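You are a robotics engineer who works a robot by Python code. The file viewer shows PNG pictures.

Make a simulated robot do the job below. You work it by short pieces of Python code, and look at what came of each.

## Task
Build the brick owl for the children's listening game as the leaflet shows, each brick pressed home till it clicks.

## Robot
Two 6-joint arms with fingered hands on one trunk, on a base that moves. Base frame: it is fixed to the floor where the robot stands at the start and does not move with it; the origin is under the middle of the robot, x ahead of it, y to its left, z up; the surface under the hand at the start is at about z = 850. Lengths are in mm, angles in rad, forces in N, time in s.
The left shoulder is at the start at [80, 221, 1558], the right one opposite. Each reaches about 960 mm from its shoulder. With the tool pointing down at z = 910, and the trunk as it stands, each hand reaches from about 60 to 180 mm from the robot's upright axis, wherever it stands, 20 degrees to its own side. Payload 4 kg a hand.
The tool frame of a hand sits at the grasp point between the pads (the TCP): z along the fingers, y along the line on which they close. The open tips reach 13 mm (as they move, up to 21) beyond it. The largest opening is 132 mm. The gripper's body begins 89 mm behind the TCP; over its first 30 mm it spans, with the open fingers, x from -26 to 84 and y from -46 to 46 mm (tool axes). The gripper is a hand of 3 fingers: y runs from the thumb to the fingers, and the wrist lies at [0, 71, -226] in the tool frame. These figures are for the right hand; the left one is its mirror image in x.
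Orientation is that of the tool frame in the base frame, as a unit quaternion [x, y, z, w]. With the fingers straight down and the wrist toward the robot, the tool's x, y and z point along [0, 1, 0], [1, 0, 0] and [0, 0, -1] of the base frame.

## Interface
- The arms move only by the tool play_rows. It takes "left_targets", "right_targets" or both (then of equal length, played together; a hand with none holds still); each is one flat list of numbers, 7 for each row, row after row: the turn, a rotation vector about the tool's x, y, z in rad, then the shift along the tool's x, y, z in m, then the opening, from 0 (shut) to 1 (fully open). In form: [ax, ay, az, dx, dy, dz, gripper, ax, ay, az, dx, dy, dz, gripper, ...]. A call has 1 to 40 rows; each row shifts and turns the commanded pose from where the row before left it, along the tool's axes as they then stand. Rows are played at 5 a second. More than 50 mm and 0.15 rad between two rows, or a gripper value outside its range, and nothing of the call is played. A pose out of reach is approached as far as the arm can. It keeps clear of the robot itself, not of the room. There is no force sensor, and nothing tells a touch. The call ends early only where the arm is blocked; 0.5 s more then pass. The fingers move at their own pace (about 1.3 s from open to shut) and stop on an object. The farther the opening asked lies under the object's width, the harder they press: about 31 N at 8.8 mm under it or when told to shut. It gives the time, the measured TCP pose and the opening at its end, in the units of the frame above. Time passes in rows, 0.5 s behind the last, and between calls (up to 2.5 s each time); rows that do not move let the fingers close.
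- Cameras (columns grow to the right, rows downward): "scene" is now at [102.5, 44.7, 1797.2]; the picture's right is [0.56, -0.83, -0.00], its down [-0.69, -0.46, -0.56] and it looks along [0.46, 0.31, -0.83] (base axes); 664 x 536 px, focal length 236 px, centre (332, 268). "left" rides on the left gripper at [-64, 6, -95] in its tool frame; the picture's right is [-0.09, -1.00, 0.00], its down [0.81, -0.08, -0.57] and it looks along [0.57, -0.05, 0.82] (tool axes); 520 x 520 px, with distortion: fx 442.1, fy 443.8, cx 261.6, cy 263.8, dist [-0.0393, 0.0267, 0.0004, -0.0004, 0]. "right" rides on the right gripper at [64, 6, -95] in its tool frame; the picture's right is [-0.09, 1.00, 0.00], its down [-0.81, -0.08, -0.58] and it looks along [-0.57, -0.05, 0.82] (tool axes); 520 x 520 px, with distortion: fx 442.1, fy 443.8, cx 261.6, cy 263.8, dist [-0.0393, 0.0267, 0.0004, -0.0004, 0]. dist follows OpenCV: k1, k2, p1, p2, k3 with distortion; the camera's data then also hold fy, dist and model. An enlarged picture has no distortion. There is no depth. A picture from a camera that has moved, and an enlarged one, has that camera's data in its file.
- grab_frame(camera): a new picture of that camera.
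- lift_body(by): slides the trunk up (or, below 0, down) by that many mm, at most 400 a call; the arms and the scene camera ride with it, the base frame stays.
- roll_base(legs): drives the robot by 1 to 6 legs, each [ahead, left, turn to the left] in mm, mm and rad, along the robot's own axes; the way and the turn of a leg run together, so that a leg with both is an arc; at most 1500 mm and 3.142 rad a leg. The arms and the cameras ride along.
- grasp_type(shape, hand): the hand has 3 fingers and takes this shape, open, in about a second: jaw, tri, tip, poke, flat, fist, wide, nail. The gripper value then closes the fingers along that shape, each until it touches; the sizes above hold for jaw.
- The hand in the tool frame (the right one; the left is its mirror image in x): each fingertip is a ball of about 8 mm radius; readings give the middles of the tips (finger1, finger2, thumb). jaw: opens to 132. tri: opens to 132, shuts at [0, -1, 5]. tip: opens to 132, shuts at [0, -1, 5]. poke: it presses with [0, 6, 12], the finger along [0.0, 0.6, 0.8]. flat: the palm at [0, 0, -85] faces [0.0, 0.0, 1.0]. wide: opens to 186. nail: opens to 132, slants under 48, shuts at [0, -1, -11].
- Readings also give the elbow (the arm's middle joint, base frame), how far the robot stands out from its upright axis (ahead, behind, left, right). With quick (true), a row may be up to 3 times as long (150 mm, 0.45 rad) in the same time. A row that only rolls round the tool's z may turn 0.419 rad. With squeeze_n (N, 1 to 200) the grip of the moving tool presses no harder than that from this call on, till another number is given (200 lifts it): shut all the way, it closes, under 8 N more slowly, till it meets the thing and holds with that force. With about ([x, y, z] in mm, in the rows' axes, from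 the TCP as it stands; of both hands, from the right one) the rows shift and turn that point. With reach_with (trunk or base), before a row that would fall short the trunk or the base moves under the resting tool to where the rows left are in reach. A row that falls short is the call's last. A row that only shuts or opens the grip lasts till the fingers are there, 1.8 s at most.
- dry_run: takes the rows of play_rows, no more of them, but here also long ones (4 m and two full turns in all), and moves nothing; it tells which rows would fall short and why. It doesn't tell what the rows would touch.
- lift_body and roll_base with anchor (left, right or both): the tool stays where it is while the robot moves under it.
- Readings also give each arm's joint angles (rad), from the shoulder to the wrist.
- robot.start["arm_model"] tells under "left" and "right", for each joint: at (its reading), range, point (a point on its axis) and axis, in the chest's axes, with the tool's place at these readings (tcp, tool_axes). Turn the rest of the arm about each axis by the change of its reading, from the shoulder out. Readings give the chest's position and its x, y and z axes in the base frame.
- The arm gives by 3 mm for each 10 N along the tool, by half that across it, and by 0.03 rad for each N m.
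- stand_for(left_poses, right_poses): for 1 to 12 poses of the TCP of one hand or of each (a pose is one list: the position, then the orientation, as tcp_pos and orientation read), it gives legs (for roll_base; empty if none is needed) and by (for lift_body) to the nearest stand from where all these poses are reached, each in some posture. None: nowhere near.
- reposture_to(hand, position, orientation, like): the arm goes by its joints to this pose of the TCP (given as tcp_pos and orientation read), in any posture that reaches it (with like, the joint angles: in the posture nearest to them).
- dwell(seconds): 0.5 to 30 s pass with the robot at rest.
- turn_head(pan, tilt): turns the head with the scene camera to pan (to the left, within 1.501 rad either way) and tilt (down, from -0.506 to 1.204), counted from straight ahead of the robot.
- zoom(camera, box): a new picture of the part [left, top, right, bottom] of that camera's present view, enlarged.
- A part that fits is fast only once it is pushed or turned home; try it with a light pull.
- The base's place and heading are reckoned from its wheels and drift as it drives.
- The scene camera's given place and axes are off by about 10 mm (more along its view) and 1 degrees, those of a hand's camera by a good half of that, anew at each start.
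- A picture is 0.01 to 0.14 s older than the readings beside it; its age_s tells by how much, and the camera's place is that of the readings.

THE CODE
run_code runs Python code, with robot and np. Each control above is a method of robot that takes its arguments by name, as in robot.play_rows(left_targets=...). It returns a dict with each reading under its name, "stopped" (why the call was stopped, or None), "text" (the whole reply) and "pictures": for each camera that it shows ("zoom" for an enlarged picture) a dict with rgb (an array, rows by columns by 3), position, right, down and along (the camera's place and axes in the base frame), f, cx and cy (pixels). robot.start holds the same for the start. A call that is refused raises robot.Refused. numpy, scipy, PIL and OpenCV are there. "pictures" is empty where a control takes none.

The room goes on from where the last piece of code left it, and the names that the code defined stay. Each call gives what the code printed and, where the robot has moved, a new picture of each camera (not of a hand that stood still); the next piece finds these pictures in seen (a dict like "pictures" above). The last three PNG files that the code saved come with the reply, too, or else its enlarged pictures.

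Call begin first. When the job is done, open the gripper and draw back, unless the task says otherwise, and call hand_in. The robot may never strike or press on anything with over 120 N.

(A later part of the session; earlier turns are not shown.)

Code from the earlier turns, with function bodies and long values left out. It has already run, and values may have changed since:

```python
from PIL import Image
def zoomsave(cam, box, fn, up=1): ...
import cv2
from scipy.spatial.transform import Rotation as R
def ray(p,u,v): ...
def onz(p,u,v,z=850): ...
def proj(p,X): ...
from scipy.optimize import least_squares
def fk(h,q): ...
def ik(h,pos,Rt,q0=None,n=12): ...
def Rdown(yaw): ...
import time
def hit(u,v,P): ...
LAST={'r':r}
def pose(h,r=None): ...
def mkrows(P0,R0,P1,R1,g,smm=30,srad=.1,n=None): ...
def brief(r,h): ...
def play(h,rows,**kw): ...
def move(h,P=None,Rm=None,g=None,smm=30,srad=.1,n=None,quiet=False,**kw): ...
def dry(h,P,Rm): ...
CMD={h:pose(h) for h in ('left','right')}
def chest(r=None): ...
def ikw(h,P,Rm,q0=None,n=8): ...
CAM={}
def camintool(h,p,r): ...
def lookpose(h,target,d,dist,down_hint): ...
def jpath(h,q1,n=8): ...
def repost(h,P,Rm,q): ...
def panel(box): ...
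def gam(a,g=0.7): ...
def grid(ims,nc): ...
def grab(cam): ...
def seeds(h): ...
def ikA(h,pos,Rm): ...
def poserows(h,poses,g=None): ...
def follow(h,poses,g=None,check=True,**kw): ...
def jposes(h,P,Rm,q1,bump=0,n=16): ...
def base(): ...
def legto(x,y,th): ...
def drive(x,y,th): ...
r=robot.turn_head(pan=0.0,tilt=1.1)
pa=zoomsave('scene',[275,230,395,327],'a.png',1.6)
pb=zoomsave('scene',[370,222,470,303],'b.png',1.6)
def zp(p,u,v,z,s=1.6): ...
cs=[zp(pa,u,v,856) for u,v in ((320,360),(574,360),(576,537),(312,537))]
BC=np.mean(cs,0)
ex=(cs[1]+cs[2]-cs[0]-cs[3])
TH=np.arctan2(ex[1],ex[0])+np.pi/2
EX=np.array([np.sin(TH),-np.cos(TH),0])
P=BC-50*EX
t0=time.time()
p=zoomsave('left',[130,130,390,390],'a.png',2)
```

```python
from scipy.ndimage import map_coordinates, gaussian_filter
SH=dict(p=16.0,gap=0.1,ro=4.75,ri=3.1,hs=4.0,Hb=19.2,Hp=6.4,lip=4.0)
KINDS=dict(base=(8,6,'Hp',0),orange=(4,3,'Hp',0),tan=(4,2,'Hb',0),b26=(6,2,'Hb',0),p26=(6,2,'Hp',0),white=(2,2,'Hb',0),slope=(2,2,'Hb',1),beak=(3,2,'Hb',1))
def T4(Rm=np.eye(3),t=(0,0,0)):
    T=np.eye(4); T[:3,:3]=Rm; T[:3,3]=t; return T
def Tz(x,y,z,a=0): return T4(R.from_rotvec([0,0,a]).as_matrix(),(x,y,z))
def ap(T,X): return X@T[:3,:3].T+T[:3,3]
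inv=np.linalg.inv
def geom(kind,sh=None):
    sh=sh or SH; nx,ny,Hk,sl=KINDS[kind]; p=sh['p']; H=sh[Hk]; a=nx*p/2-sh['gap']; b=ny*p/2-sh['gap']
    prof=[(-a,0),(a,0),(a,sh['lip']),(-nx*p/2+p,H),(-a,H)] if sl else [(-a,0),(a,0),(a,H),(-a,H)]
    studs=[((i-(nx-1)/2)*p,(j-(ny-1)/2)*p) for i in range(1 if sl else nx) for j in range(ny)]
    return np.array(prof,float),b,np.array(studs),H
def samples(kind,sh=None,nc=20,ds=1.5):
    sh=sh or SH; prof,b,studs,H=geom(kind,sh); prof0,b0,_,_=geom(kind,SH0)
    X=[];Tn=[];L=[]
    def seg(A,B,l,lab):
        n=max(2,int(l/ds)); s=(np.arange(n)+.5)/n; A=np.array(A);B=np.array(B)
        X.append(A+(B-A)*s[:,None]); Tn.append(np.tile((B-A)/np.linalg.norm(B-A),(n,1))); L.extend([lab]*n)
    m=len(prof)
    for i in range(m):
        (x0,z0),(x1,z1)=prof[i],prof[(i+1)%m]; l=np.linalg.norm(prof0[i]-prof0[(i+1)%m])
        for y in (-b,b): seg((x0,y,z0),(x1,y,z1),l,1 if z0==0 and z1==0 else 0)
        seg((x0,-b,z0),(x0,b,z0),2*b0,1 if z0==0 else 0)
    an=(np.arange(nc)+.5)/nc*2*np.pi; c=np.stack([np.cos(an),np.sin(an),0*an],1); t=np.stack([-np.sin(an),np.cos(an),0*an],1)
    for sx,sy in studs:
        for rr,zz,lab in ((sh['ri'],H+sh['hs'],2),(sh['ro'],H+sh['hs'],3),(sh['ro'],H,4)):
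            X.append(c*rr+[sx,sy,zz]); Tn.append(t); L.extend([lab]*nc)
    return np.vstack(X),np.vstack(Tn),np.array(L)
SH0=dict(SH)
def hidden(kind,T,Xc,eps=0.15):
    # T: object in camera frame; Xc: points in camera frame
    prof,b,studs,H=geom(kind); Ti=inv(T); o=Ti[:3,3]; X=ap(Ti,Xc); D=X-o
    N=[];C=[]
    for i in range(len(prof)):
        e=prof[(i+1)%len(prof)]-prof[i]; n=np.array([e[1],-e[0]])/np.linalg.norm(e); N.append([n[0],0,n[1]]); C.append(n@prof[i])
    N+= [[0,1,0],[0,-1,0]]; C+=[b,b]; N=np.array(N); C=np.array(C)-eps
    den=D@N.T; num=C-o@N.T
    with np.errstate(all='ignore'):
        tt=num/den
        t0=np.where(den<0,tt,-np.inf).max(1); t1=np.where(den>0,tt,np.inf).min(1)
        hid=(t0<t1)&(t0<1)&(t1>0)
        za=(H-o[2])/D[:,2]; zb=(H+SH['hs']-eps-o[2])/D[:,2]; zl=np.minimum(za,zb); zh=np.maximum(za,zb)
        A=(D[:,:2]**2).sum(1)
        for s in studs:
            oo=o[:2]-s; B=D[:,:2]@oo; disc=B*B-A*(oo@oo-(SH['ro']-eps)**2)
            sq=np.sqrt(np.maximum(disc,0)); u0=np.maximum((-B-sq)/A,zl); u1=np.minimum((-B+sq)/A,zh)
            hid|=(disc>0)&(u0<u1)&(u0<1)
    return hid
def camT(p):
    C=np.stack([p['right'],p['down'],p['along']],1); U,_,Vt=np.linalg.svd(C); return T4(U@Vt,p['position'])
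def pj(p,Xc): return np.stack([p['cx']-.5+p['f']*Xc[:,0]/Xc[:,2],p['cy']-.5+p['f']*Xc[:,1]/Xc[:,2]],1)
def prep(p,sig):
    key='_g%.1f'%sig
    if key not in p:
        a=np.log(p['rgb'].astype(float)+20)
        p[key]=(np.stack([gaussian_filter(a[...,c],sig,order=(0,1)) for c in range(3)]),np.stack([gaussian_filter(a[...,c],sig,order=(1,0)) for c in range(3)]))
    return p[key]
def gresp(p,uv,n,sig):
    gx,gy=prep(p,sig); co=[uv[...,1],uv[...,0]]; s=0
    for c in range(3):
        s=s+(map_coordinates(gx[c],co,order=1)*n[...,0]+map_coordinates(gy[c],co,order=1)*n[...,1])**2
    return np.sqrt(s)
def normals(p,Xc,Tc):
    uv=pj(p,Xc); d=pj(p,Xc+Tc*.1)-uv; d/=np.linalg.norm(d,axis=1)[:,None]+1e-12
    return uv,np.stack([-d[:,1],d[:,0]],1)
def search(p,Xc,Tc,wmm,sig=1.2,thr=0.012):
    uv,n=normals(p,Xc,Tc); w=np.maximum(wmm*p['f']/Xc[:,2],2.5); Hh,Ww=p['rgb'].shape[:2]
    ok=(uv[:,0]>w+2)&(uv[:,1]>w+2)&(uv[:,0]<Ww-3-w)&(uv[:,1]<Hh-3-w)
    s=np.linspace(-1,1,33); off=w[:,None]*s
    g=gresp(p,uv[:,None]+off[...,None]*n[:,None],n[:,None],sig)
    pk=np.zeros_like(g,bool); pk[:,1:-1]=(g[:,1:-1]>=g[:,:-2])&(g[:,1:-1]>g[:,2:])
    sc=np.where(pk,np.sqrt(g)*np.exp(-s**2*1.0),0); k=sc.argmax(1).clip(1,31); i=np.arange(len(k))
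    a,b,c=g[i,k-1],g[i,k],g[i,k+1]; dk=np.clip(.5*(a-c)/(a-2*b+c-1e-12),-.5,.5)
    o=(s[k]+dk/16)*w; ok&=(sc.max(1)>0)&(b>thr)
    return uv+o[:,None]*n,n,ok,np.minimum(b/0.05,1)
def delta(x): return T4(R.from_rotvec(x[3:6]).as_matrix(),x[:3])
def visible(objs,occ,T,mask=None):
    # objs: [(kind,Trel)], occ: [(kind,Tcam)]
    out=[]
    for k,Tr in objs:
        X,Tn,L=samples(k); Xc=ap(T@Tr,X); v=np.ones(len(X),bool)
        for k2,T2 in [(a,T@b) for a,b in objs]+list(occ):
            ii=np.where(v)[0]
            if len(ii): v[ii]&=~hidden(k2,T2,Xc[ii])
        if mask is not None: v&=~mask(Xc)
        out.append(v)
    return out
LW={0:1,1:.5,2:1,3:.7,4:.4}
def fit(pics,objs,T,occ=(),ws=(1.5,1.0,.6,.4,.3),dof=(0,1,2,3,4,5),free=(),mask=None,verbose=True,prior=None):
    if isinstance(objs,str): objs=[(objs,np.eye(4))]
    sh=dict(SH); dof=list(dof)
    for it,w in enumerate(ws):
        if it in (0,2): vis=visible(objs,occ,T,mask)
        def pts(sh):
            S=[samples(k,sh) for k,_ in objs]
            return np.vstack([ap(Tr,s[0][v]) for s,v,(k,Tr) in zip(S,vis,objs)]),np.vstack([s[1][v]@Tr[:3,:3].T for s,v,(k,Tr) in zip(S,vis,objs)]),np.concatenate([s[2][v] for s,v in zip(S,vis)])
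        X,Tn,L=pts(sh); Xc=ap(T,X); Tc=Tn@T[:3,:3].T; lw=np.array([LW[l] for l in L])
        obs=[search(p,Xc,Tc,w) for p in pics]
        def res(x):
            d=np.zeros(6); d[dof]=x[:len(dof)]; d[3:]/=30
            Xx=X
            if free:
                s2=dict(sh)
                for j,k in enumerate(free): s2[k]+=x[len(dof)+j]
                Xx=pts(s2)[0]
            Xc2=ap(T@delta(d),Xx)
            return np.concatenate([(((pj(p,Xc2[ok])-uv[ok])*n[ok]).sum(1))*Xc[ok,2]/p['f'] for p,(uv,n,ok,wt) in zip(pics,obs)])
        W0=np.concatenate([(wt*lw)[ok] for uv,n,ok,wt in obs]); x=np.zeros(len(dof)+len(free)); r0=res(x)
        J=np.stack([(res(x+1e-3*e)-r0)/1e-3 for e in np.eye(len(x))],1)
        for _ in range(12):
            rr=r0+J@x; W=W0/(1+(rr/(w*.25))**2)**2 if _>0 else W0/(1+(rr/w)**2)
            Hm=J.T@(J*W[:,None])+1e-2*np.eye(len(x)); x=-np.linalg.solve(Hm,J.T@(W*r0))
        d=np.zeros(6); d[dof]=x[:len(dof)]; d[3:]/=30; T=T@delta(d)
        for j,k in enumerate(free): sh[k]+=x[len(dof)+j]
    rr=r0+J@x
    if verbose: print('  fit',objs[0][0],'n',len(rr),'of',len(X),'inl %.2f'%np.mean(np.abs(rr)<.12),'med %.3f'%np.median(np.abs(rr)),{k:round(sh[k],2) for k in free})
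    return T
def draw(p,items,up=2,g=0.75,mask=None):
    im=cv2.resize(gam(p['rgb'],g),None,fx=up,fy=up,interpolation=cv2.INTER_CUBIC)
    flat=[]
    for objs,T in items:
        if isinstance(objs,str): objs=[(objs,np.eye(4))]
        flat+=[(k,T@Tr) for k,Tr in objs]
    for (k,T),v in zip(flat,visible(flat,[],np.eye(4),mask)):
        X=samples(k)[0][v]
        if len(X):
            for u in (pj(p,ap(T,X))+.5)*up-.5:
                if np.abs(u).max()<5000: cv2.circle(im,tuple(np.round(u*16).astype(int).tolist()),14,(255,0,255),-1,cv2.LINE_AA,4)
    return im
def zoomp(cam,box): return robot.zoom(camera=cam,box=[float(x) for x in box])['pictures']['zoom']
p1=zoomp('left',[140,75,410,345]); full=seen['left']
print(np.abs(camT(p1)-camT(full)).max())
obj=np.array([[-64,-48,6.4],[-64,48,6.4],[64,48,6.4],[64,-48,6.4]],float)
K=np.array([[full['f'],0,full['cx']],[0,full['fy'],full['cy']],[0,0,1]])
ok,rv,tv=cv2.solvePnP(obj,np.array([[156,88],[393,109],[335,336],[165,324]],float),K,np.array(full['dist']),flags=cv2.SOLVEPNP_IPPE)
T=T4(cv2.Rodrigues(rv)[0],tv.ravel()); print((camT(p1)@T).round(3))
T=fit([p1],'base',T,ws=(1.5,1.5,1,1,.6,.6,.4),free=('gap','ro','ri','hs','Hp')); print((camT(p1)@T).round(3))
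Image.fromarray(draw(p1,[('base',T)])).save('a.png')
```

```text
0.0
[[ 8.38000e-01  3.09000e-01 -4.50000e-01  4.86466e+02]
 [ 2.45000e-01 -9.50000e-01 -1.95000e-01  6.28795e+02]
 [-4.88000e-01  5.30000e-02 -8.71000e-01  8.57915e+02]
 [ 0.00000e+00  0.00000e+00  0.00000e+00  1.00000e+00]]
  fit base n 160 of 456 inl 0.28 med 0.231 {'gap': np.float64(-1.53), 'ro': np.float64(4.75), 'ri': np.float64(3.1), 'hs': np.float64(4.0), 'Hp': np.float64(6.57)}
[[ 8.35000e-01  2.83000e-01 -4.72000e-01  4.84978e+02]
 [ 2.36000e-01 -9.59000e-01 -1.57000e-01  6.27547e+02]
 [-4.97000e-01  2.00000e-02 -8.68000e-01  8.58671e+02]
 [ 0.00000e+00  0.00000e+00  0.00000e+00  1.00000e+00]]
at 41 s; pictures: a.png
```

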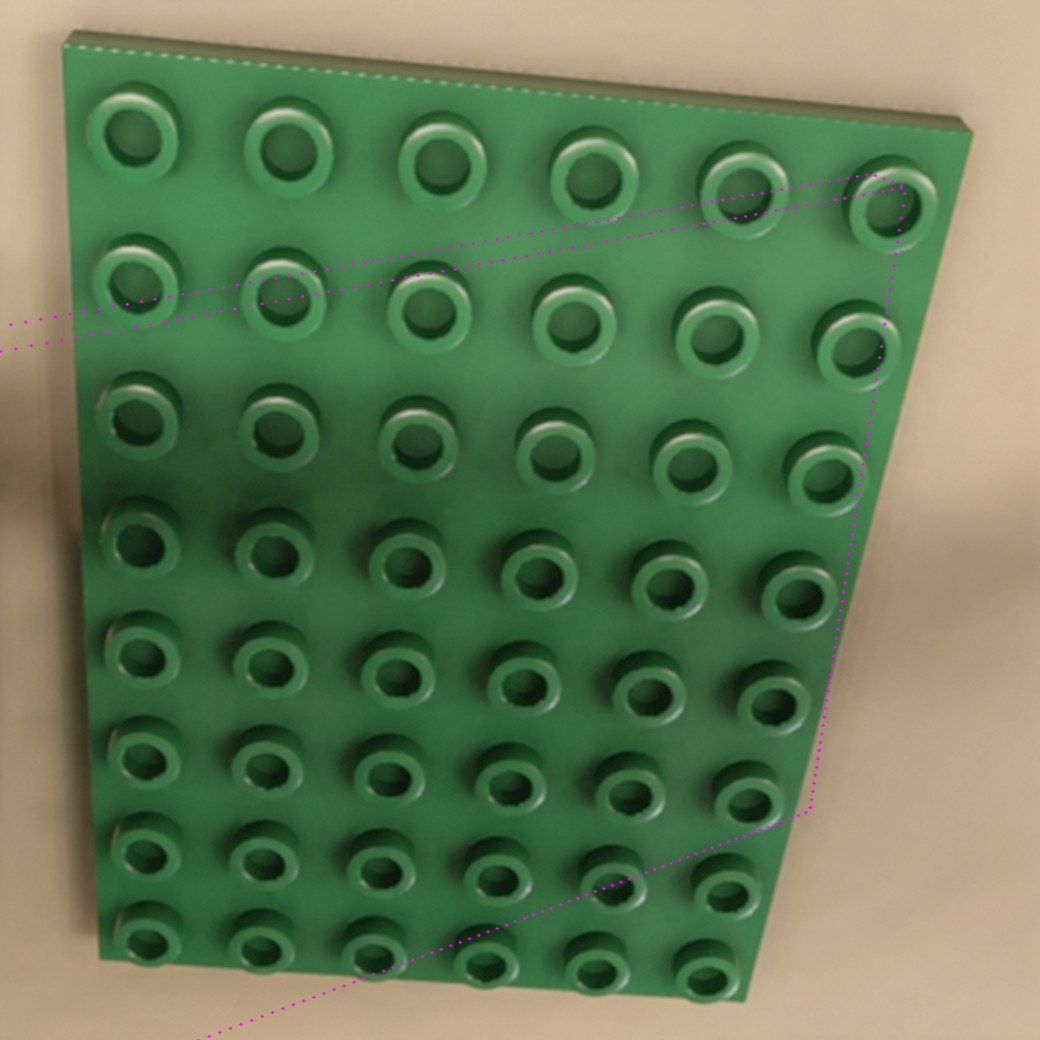

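```python
def pnp(p,obj,uv,T0):
    obj=np.array(obj,float); C=camT(p)
    rays=np.array([C[:3,:3].T@ray(p,u,v) for u,v in uv]); xy=rays[:,:2]/rays[:,2:]
    def res(x):
        X=ap(T0@delta(x),obj); return (X[:,:2]/X[:,2:]-xy).ravel()*p['f']
    s=least_squares(res,np.zeros(6),x_scale=[1,1,1,.01,.01,.01]); print('pnp res',np.abs(s.fun).max().round(2)); return T0@delta(s.x)
WB=Tz(BC[0],BC[1],850,TH-np.pi/2)
T=pnp(p1,obj,np.array([[63,44],[973,133],[746,1002],[100,959]])/2,inv(camT(p1))@WB); print((camT(p1)@T).round(3))
T=fit([p1],'base',T,ws=(1.0,1.0,.8,.6,.6,.4,.4),free=('gap','ro','ri','hs','Hp')); print((camT(p1)@T).round(3))
Image.fromarray(draw(p1,[('base',T)])).save('a.png')
```

```text
pnp res 0.07
[[ 2.01000e-01  9.80000e-01  0.00000e+00  4.86441e+02]
 [-9.80000e-01  2.01000e-01  1.00000e-03  6.29048e+02]
 [ 1.00000e-03 -1.00000e-03  1.00000e+00  8.44523e+02]
 [ 0.00000e+00  0.00000e+00  0.00000e+00  1.00000e+00]]
  fit base n 2779 of 2816 inl 0.75 med 0.066 {'gap': np.float64(0.38), 'ro': np.float64(4.66), 'ri': np.float64(2.88), 'hs': np.float64(4.17), 'Hp': np.float64(6.3)}
[[ 2.01000e-01  9.80000e-01  2.00000e-03  4.86188e+02]
 [-9.80000e-01  2.01000e-01  1.00000e-03  6.29824e+02]
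 [ 1.00000e-03 -3.00000e-03  1.00000e+00  8.46142e+02]
 [ 0.00000e+00  0.00000e+00  0.00000e+00  1.00000e+00]]
at 41 s; pictures: a.png
```

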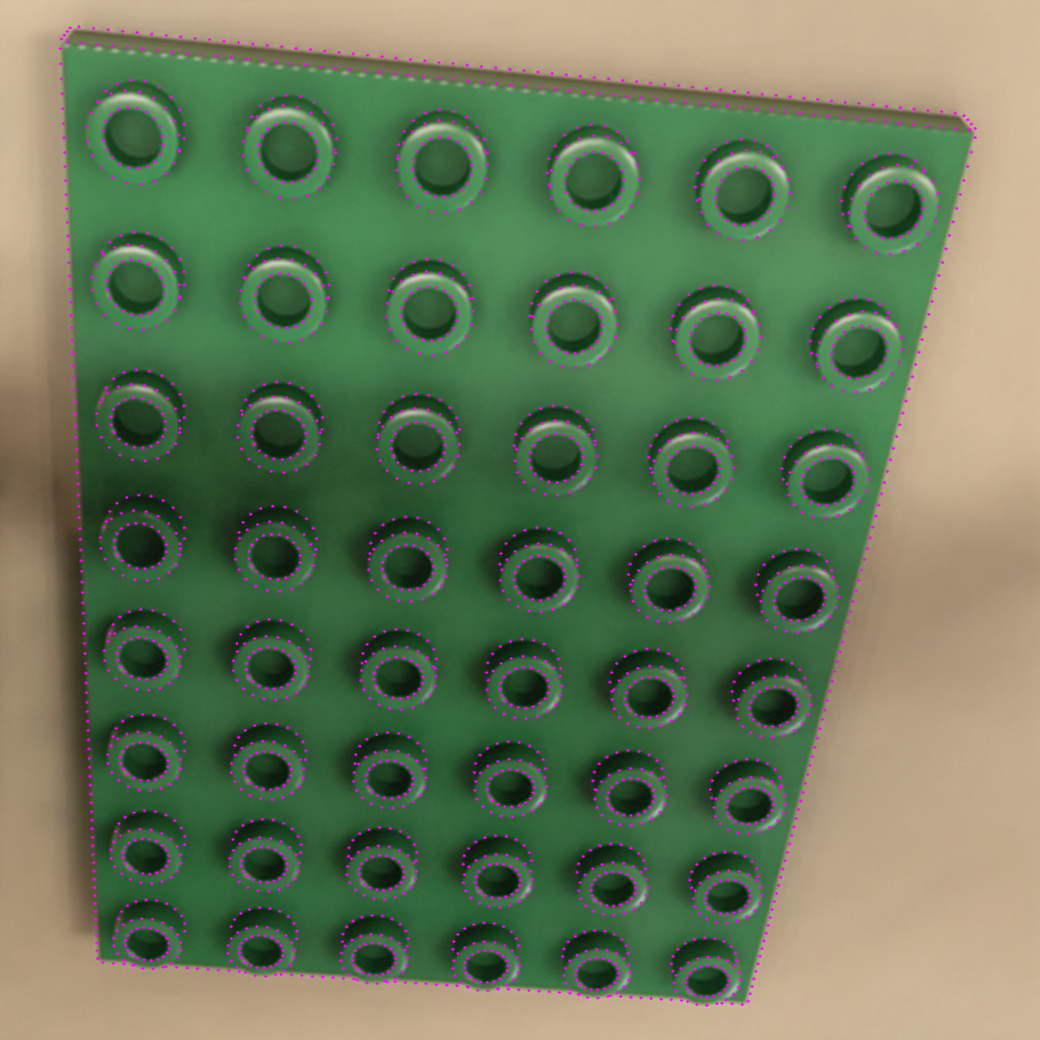

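```python
def prep(p,sig):
    key='_g%.1f'%sig
    if key not in p:
        a=p['rgb'].astype(float); m=gaussian_filter(a.mean(2),14)+25
        p[key]=(np.stack([gaussian_filter(a[...,c],sig,order=(0,1))/m for c in range(3)]),np.stack([gaussian_filter(a[...,c],sig,order=(1,0))/m for c in range(3)]))
    return p[key]
SH.update(gap=.25,ro=4.7,ri=2.95,hs=4.2)
tiles=[zoomp('left',[x,y,x+135,y+135]) for x in (145,265) for y in (78,205)]
T=fit(tiles,'base',T,ws=(.6,.6,.4,.4,.3,.3),free=('gap','ro','ri','hs','Hp')); print((camT(p1)@T).round(3))
Image.fromarray(draw(tiles[0],[('base',T)])).save('a.png')
NOM={'left':dict(f=442.1,fy=443.8,cx=261.6,cy=263.8,dist=np.array([-0.0393,0.0267,0.0004,-0.0004,0]))}
NOM['right']=NOM['left']
def boxfor(Xc,pad=10,minw=87):
    n=NOM['left']; K=np.array([[n['f'],0,n['cx']],[0,n['fy'],n['cy']],[0,0,1]])
    uv=cv2.projectPoints(np.array(Xc,float),np.zeros(3),np.zeros(3),K,n['dist'])[0][:,0]
    lo=np.clip(uv.min(0)-pad,0,520); hi=np.clip(uv.max(0)+pad,0,520); w=max((hi-lo).max(),minw); c=np.clip((lo+hi)/2,w/2,520-w/2)
    return [c[0]-w/2,c[1]-w/2,c[0]+w/2,c[1]+w/2]
def corners(objs):
    if isinstance(objs,str): objs=[(objs,np.eye(4))]
    out=[]
    for k,Tr in objs:
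        prof,b,st,H=geom(k); out.append(ap(Tr,np.array([[x,y,z+(4 if z==H else 0)] for x,z in prof for y in (-b,b)])))
    return np.vstack(out)
def coarse(p,objs,T,rng=6,step=1.0,arng=.04,astep=.02,occ=(),mask=None,zs=(0,),sig=2.5):
    if isinstance(objs,str): objs=[(objs,np.eye(4))]
    vis=visible(objs,occ,T,mask); S=[samples(k) for k,_ in objs]
    X=np.vstack([ap(Tr,s[0][v]) for s,v,(k,Tr) in zip(S,vis,objs)]); Tn=np.vstack([s[1][v]@Tr[:3,:3].T for s,v,(k,Tr) in zip(S,vis,objs)])
    if len(X)>500: ii=np.random.default_rng(0).choice(len(X),500,replace=False); X=X[ii]; Tn=Tn[ii]
    g=np.arange(-rng,rng+1e-6,step); D=np.array([[x,y,z] for x in g for y in g for z in zs]); best=(-1,None)
    for a in np.arange(-arng,arng+1e-6,astep):
        Ta=T@Tz(0,0,0,a); Xc=ap(Ta,X); uv,n=normals(p,Xc,Tn@Ta[:3,:3].T)
        XX=(Xc[None]+(D@T[:3,:3].T)[:,None]).reshape(-1,3); U=pj(p,XX).reshape(len(D),-1,2)
        s=np.sqrt(np.minimum(gresp(p,U,n[None],sig),.08)).mean(1); k=s.argmax()
        if s[k]>best[0]: best=(s[k],T@Tz(*D[k],a),D[k],a)
    print('  coarse',np.round(best[2],1),round(best[3],3),'score %.3f'%best[0]); return best[1]
def toolT(h,r=None): P,Rm=pose(h,r); return T4(Rm,P)
HE={h:T4(CAM[h][1],CAM[h][0]) for h in CAM}
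def rest(s=0.6):
    r=robot.dwell(seconds=s); LAST['r']=r; return r
WB=camT(p1)@T
VIEWS={'left':[],'right':[]}
def calview(h,rng=5):
    r=rest(); Tt=toolT(h); T0=inv(Tt@HE[h])@WB
    p=zoomp(h,boxfor(ap(T0,corners('base')),20))
    T=fit([p],'base',coarse(p,'base',T0,rng=rng),ws=(1,.7,.5,.4,.3))
    VIEWS[h].append(dict(Tt=Tt,T=T,Tc=camT(p),cmd=T4(CMD[h][1],CMD[h][0]),q=r[h+'_joint angles'],p=p))
    W=Tt@HE[h]@T; print('  world',W[:3,3].round(2),R.from_matrix(W[:3,:3]).as_rotvec().round(4),'tool',Tt[:3,3], 'cam-in-tool',(inv(Tt)@camT(p))[:3,3].round(1))
calview('left')
```

```text
fit base n 2936 of 2812 inl 0.91 med 0.036 {'gap': np.float64(0.37), 'ro': np.float64(4.61), 'ri': np.float64(2.93), 'hs': np.float64(4.16), 'Hp': np.float64(6.57)}
[[ 2.01000e-01  9.80000e-01  2.00000e-03  4.86190e+02]
 [-9.80000e-01  2.01000e-01  0.00000e+00  6.29799e+02]
 [-0.00000e+00 -2.00000e-03  1.00000e+00  8.45839e+02]
 [ 0.00000e+00  0.00000e+00  0.00000e+00  1.00000e+00]]
  coarse [-1.  2.  0.] 0.0 score 0.253
  fit base n 2740 of 2812 inl 0.69 med 0.076 {}
  world [488.01 630.84 845.65] [-5.0000e-04  1.0000e-04 -1.3651e+00] tool [473.1 674.5 938.9] cam-in-tool [-62.9   6.4 -95.2]
at 41 s; pictures: scene, a.png
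```

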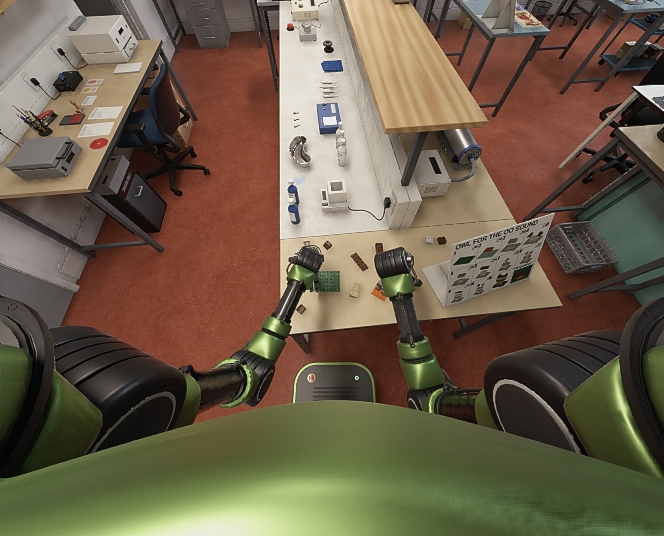

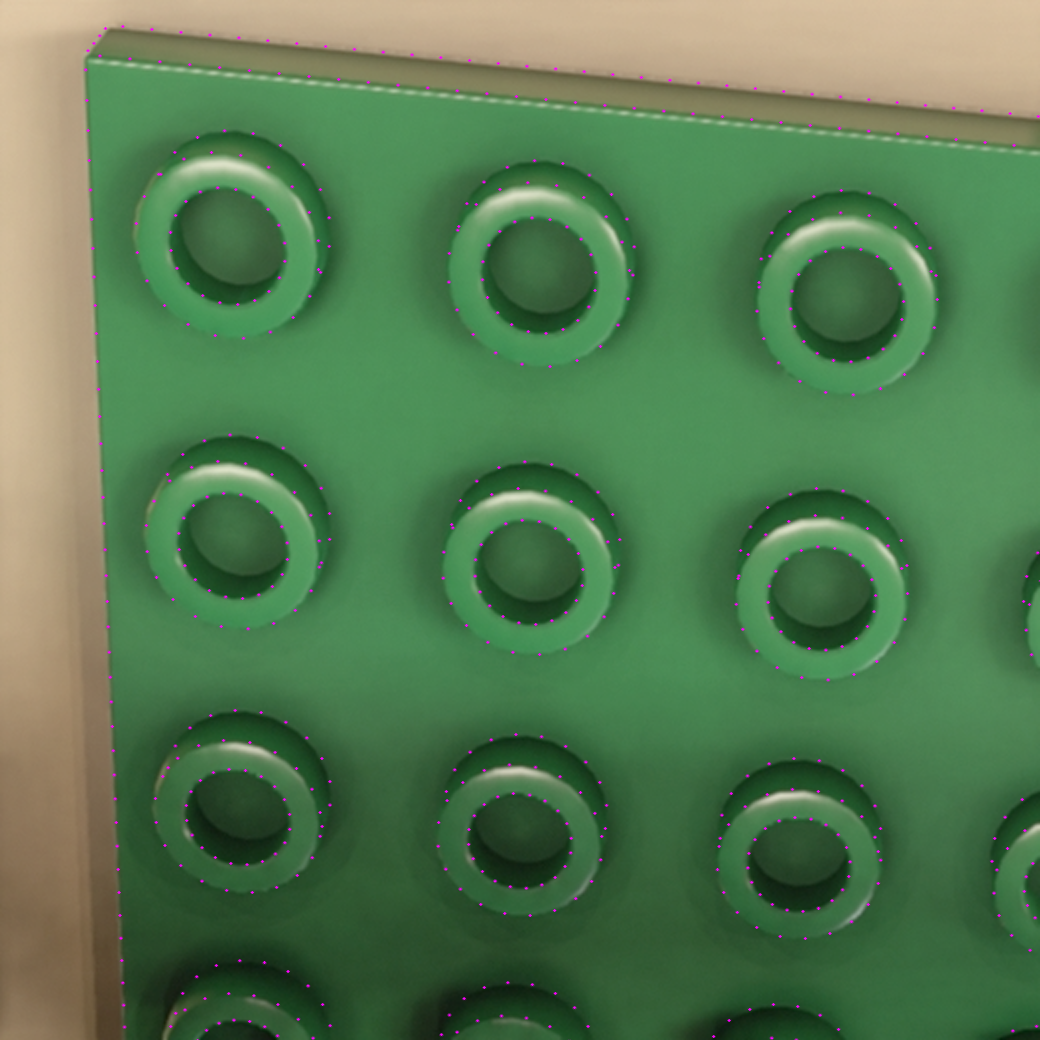

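```python
SH.update(gap=.33,ro=4.62,ri=2.93,hs=4.2)
def goto(h,P,Rm,g=None,**kw): return follow(h,[(np.array(P,float),Rm)],g=g,**kw)
def calpose(h,yaw,tx,ty,dist,off=(0,0)):
    Rm=Rdown(TH+np.pi+yaw)@R.from_rotvec([tx,ty,0]).as_matrix()
    tgt=ap(WB,np.array([off[0],off[1],6.]))
    C=Rm@HE[h][:3,:3]
    return tgt-dist*C[:,2]-Rm@HE[h][:3,3],Rm
for a in [(0,0,0,260,(0,0)),(0,0,0,200,(-10,10)),(.4,0,0,220,(0,-15)),(.8,0,0,220,(10,0)),(1.2,0,0,230,(0,0)),(.8,0,-.3,210,(0,0)),(.4,.25,-.1,230,(0,0)),(.4,-.25,0,230,(0,0)),(.3,0,.2,260,(0,0)),(0,0,-.35,200,(0,0)),(0,0,0,215,(20,-10))]:
    P,Rm=calpose('left',*a); print(a,P.round())
    assert P[2]>915
    try: goto('left',P,Rm)
    except RuntimeError as e: print(e); continue
    calview('left',rng=7)
```

```text
(0, 0, 0, 260, (0, 0)) [459. 711. 970.]
left t 42.2 pos [459.6 707.7 969.9] dpos [ 0.3 -3.1  0.2] drot [ 0.001 -0.006 -0.002] w 130.5 q [-0.295, -0.028, 0.0, 1.749, -0.216, -1.047, -2.806] 
  coarse [0. 2. 0.] 0.0 score 0.251
  fit base n 2765 of 2814 inl 0.71 med 0.076 {}
  world [487.66 630.26 845.88] [-0.0015  0.0035 -1.3659] tool [459.5 707.6 970. ] cam-in-tool [-63.9   5.7 -95.6]
(0, 0, 0, 200, (-10, 10)) [477. 690. 921.]
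left t 43.7 pos [477.3 687.2 919.7] dpos [-0.  -2.6 -0.8] drot [ 0.002 -0.004 -0.002] w 130.5 q [-0.346, 0.03, 0.0, 1.539, -0.279, -0.916, -2.705] 
  coarse [0. 2. 0.] 0.0 score 0.251
  fit base n 2736 of 2807 inl 0.72 med 0.070 {}
  world [488.11 630.59 845.78] [-6.0000e-04  2.2000e-03 -1.3658e+00] tool [477.5 687.3 919.8] cam-in-tool [-62.8   5.6 -94.8]
(0.4, 0, 0, 220, (0, -15)) [430. 673. 937.]
left t 46.0 pos [428.8 672.2 937.4] dpos [-1.2 -1.3  0.5] drot [ 0.003 -0.004 -0.006] w 130.5 q [-0.471, -0.049, 0.0, 1.674, -0.559, -1.185, -2.178] 
  coarse [-3.  5.  0.] 0.0 score 0.252
  fit base n 2833 of 2906 inl 0.60 med 0.091 {}
  world [490.64 633.19 844.45] [-6.0000e-04  5.4000e-03 -1.3678e+00] tool [430.  670.7 934.9] cam-in-tool [-63.7   6.5 -95.5]
(0.8, 0, 0, 220, (10, 0)) [432. 647. 937.]
left t 47.7 pos [430.9 645.8 936.3] dpos [-0.9 -1.  -0.6] drot [ 0.001 -0.004  0.   ] w 130.5 q [-0.572, 0.045, 0.0, 1.569, -0.689, -1.473, -1.749] 
  coarse [-7.  4.  0.] 0.0 score 0.251
  fit base n 2440 of 2911 inl 0.22 med 0.324 {}
  world [488.68 637.44 845.67] [ 0.0268 -0.0132 -1.3656] tool [431.  645.7 936.3] cam-in-tool [-61.5   7.5 -94.8]
(1.2, 0, 0, 230, (0, 0)) [418. 633. 945.]
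left t 49.5 pos [417.2 630.8 944.3] dpos [-0.9 -2.1 -0.8] drot [-0.    -0.006  0.001] w 130.5 q [-0.614, 0.101, 0.0, 1.525, -0.693, -1.766, -1.415] 
  coarse [6. 5. 0.] 0.0 score 0.225
  fit base n 2304 of 2832 inl 0.61 med 0.093 {}
  world [492.06 624.59 845.9 ] [-3.8000e-03 -9.0000e-04 -1.3664e+00] tool [417.3 630.3 944.8] cam-in-tool [-62.5   6.6 -94.7]
(0.8, 0, -0.3, 210, (0, 0)) [456. 641. 942.]
left t 51.4 pos [458.1 637.8 941.4] dpos [ 1.9 -2.7 -0.5] drot [0.005 0.004 0.004] w 130.5 q [-0.593, 0.314, 0.0, 1.204, -0.744, -1.642, -1.868] 
  coarse [-7.  5.  0.] 0.0 score 0.228
  fit base n 2813 of 2850 inl 0.47 med 0.134 {}
  world [489.97 637.9  844.15] [-0.003   0.0029 -1.3683] tool [457.8 637.7 941.4] cam-in-tool [-64.3   5.9 -95.2]
(0.4, 0.25, -0.1, 230, (0, 0)) [427. 660. 946.]
left t 53.5 pos [426.7 656.4 946.4] dpos [-0.3 -3.2 -0.1] drot [-0.    -0.003 -0.   ] w 130.5 q [-0.668, -0.068, 0.0, 1.648, -0.908, -1.234, -1.951] 
  coarse [-3.  4.  0.] 0.0 score 0.253
  fit base n 2846 of 2913 inl 0.64 med 0.084 {}
  world [489.52 633.87 847.07] [-0.0033  0.0018 -1.3655] tool [426.4 656.5 946.4] cam-in-tool [-63.2   6.  -94. ]
(0.4, -0.25, 0, 230, (0, 0)) [460. 694. 944.]
left t 55.5 pos [462.  690.5 944.8] dpos [ 1.8 -3.7  0.6] drot [ 0.003 -0.001 -0.003] w 130.5 q [-0.307, 0.133, 0.0, 1.517, -0.297, -1.307, -2.412] 
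  coarse [-2.  5.  0.] 0.0 score 0.252
  fit base n 2766 of 2812 inl 0.62 med 0.090 {}
  world [490.27 632.31 845.89] [-0.0018  0.0031 -1.3682] tool [462.1 690.5 944.7] cam-in-tool [-66.1   5.7 -93.9]
(0.3, 0, 0.2, 260, (0, 0)) [426. 718. 950.]
left t 57.3 pos [426.5 715.6 949.1] dpos [ 0.5 -2.7 -1.4] drot [ 0.003 -0.002 -0.   ] w 130.5 q [-0.229, -0.157, 0.0, 1.806, -0.239, -0.962, -2.475] 
  coarse [-2.  5.  0.] 0.0 score 0.261
  fit base n 2854 of 2894 inl 0.56 med 0.106 {}
  world [490.17 633.23 846.63] [-0.0025  0.0054 -1.3663] tool [426.  716.  949.5] cam-in-tool [-61.8   4.8 -95.1]
(0, 0, -0.35, 200, (0, 0)) [475. 652. 934.]
left t 60.0 pos [475.1 649.2 933.2] dpos [ 0.1 -2.7 -0.5] drot [ 0.002 -0.002 -0.002] w 130.5 q [-0.604, 0.15, 0.0, 1.393, -0.691, -1.155, -2.506] 
  coarse [-4.  2.  0.] 0.0 score 0.234
  fit base n 2722 of 2756 inl 0.54 med 0.109 {}
  world [487.63 633.83 844.61] [-0.0042  0.0037 -1.3674] tool [474.8 651.1 933.7] cam-in-tool [-62.2   5.7 -93.6]
(0, 0, 0, 215, (20, -10)) [461. 665. 933.]
left t 61.7 pos [462.7 663.3 933. ] dpos [ 1.5 -1.3  0.2] drot [ 0.005  0.003 -0.002] w 130.5 q [-0.415, 0.0, 0.0, 1.609, -0.319, -0.979, -2.637] 
  coarse [-1.  3.  0.] 0.0 score 0.250
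  fit base n 2750 of 2813 inl 0.69 med 0.074 {}
  world [488.72 631.27 846.46] [-0.0016  0.0031 -1.3671] tool [462.6 663.4 933. ] cam-in-tool [-63.2   7.7 -93.6]
at 62 s; pictures: scene, left, 098_zoom.png, 102_zoom.png, 106_zoom.png
```

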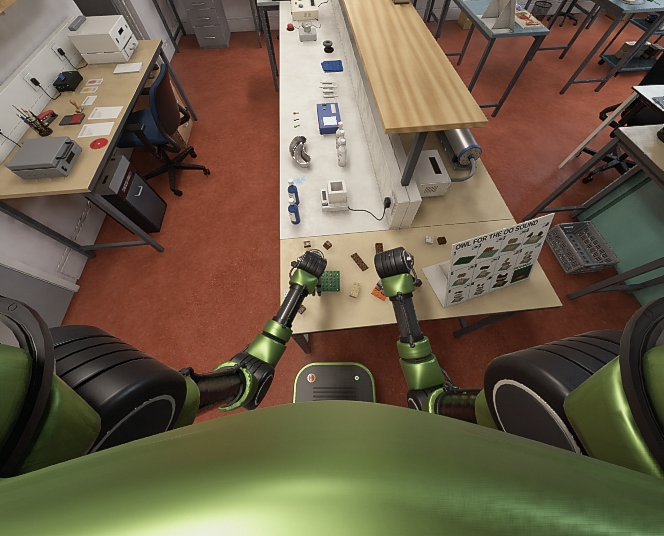

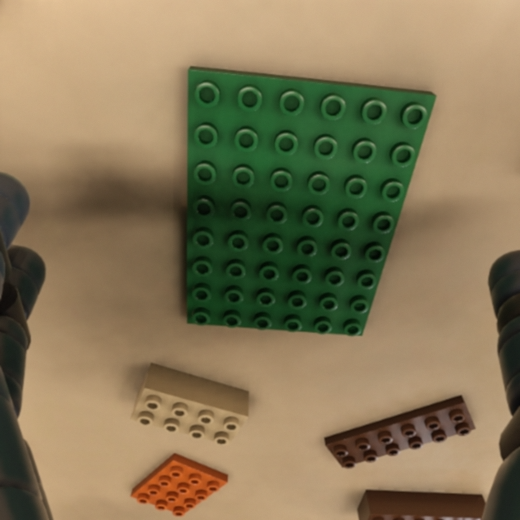

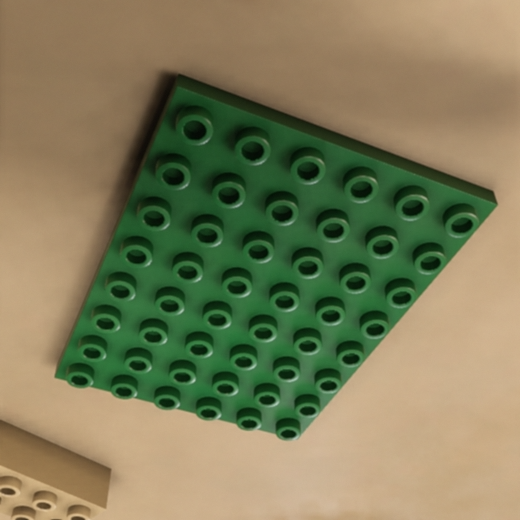

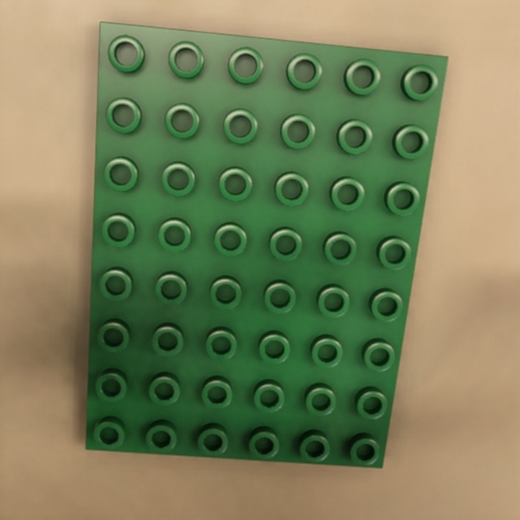

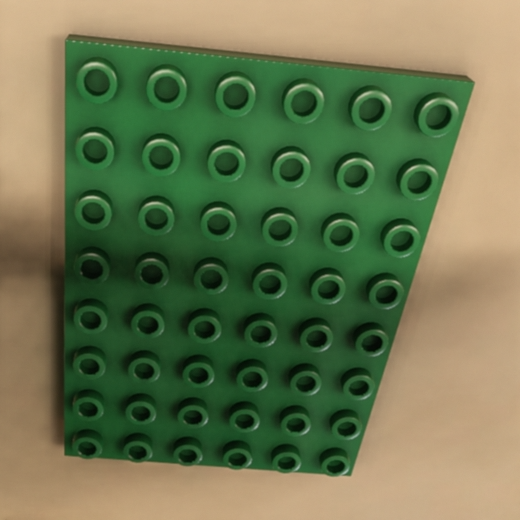

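```python
def handeye(h,key,idx,X0,scale=False,pr=True):
    V=[VIEWS[h][i] for i in idx]
    def res(x,sep=False):
        X=X0@delta(x[:6]); W=WB@delta(x[6:12]); out=[]
        for v in V:
            T=v['T'].copy()
            if scale: T[:3,3]*=1+x[12]
            E=v[key]@X@T; 
            out.append(np.r_[E[:3,3]-W[:3,3],R.from_matrix(E[:3,:3]@W[:3,:3].T).as_rotvec()*200])
        return np.array(out) if sep else np.concatenate(out)
    s=least_squares(res,np.zeros(13 if scale else 12),x_scale=[1,1,1,.01,.01,.01]*2+([.01] if scale else []),loss='soft_l1')
    X=X0@delta(s.x[:6]); W=WB@delta(s.x[6:12])
    if pr: print(key,'rms',res(s.x,True).std(0).round(2),'X',X[:3,3].round(2),s.x[3:6].round(4),'W',W[:3,3].round(2),R.from_matrix(W[:3,:3]).as_rotvec().round(4),'scale',s.x[12:].round(4))
    return X,W,res(s.x,True)
good=[0,1,2,3,6,7,8,9,10,11]
X,W,_=handeye('left','Tt',good,HE['left'])
for i in (4,5):
    v=VIEWS['left'][i]; T0=inv(v['Tt']@X)@W
    v['T']=fit([v['p']],'base',coarse(v['p'],'base',T0,rng=4),ws=(1,.7,.5,.4,.3))
al=list(range(12))
for sc_ in (False,True):
    X,W,e=handeye('left','Tt',al,HE['left'],sc_)
    handeye('left','Tc',al,np.eye(4),sc_)
    X2,W2,e2=handeye('left','cmd',al,HE['left'],sc_)
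print(e.round(1)); print(e2.round(1))
```

```text
Tt rms [0.57 0.63 0.71 0.22 0.26 0.19] X [-71.08   8.24 -98.75] [-0.0024 -0.     -0.0021] W [483.04 637.13 849.88] [-3.900e-03  1.200e-03 -1.365e+00] scale []
  coarse [-2. -1.  0.] 0.0 score 0.253
  fit base n 2844 of 2908 inl 0.56 med 0.104 {}
  coarse [-1. -3.  0.] 0.0 score 0.257
  fit base n 2741 of 2832 inl 0.59 med 0.095 {}
Tt rms [0.57 0.74 0.65 0.23 0.28 0.2 ] X [-70.61   9.95 -97.53] [-0.0024  0.0011 -0.0004] W [481.8  636.28 848.59] [-2.2000e-03  4.0000e-04 -1.3657e+00] scale []
Tc rms [0.75 0.58 0.49 0.29 0.29 0.18] X [-2.77 -3.64 -8.27] [ 0.0016  0.003  -0.0042] W [482.06 636.78 850.2 ] [-0.002   0.002  -1.3633] scale []
cmd rms [0.44 0.33 0.35 0.31 0.36 0.35] X [-71.15  10.04 -99.51] [-0.0012  0.0021 -0.0028] W [481.07 639.15 850.89] [-0.0057  0.0023 -1.3618] scale []
Tt rms [0.51 0.74 0.66 0.23 0.28 0.2 ] X [-68.69   9.82 -94.27] [-0.0023  0.0012 -0.0005] W [481.72 636.15 848.12] [-2.1000e-03  4.0000e-04 -1.3656e+00] scale [-0.0148]
Tc rms [0.76 0.58 0.44 0.29 0.29 0.18] X [ -2.83  -3.52 -10.47] [ 0.0015  0.0031 -0.0043] W [482.06 636.83 850.39] [-0.002   0.0019 -1.3633] scale [0.0089]
cmd rms [0.43 0.36 0.32 0.31 0.36 0.35] X [-70.71   9.99 -98.81] [-0.0012  0.0021 -0.0028] W [481.07 639.13 850.81] [-0.0057  0.0024 -1.3618] scale [-0.0033]
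[[-0.1 -0.2 -0.4 -0.2 -0.5  0.3]
 [-0.6 -0.3  0.4  0.   0.1  0.2]
 [ 0.  -0.2 -0.5  0.  -0.2  0.2]
 [ 0.5 -0.6 -1.6  0.5  0.1 -0.2]
 [-0.4  0.8 -0.3 -0.1  0.3  0.1]
 [-0.4 -0.2 -0.  -0.2 -0.4  0.1]
 [ 0.6  0.2 -0.1  0.1 -0.1 -0.4]
 [-0.7 -0.3  0.5 -0.3 -0.1  0.1]
 [ 1.  -1.   1.3  0.2 -0.  -0.2]
 [ 0.3  0.8 -0.3  0.2  0.4  0.1]
 [-0.4  1.9  0.5 -0.3  0.4 -0.2]
 [ 0.4  0.1  0.4 -0.   0.  -0.1]]
[[-0.6 -0.3  0.3 -0.1 -0.2  0.4]
 [-0.4  0.4 -0.7  0.1  0.4  0.2]
 [ 0.2 -0.   0.1  0.1  0.1  0.3]
 [ 0.9  0.1 -0.   0.4  0.4  0.6]
 [ 0.3 -0.2 -0.2  0.3  0.2 -0.2]
 [-0.1 -0.  -0.5  0.1 -0.1 -0.1]
 [-0.4 -0.1  0.2 -0.4 -0.5 -0.5]
 [-0.2  0.3 -0.1  0.5 -0.3 -0.1]
 [-0.2  0.4  0.3 -0.2  0.1  0.3]
 [ 0.5  0.4  0.2 -0.5  0.2 -0.6]
 [ 0.3 -0.2  0.4  0.1  0.3 -0.1]
 [-0.2 -0.9  0.  -0.4 -0.8 -0.3]]
at 62 s; pictures: none, as the robot has not moved
```

```python
HE['left'],WL,_=handeye('left','cmd',al,HE['left'])
WF={'left':WL}   # baseplate frame in each hand's commanded coordinates
WB=Tz(481.8,636.5,850,-1.365); TH=-1.365+np.pi/2
def cmdT(h): return T4(CMD[h][1],CMD[h][0])
def blank(): Image.new('RGB',(8,8)).save('z.png')
PARK={'left':(ap(WB,np.array([-230,-70,170.])),Rdown(TH+np.radians(225))),'right':(ap(WB,np.array([220,-100,170.])),Rdown(TH-np.radians(225)))}
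follow('left',[(CMD['left'][0]+[0,0,60],Rdown(TH+np.radians(195))),PARK['left']])
h='right'
for i,a in enumerate([(0,0,0,260,(0,0)),(0,0,0,200,(10,10)),(.4,0,0,220,(0,-15)),(.8,0,0,220,(-10,0)),(1.2,0,0,230,(0,0)),(.8,0,-.3,210,(0,0)),(.4,.25,-.1,230,(0,0)),(.4,-.25,0,230,(0,0)),(.3,0,.2,260,(0,0)),(0,0,-.35,200,(0,0)),(0,0,0,215,(-20,-10))]):
    P,Rm=calpose(h,-a[0],a[1],-a[2],a[3],a[4]); assert P[2]>915
    try: goto(h,P,Rm,g=1.0)
    except RuntimeError as e: print(e); continue
    if i==0:
        calview(h,rng=9); v=VIEWS[h][-1]
        Image.fromarray(draw(v['p'],[('base',v['T'])],up=1)).save('a.png')
        break
```

```text
cmd rms [0.44 0.33 0.35 0.31 0.36 0.35] X [-71.15  10.04 -99.51] [-0.0012  0.0021 -0.0028] W [481.07 639.15 850.89] [-0.0057  0.0023 -1.3618] scale []
left t 64.7 pos [ 366.6  846.1 1019.8] dpos [ 0.3 -1.2 -0.2] drot [ 0.004 -0.001  0.002] w 130.5 q [-0.017, -0.166, 0.0, 2.032, -0.496, -1.363, -2.361] 
right t 67.1 pos [492.6 550.2 975.6] dpos [-0.8 -1.   1.8] drot [-0.001 -0.002 -0.   ] w 131.5 q [-0.449, 0.035, 0.0, 1.696, -0.323, -1.103, -2.635] 
  coarse [-6. -2.  0.] 0.0 score 0.239
  fit base n 2119 of 2813 inl 0.32 med 0.216 {}
  world [478.41 640.48 852.61] [-0.008  -0.0152 -1.3746] tool [492.8 550.1 975.7] cam-in-tool [ 64.2   5.9 -96. ]
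at 68 s; pictures: scene, right, left, a.png
```

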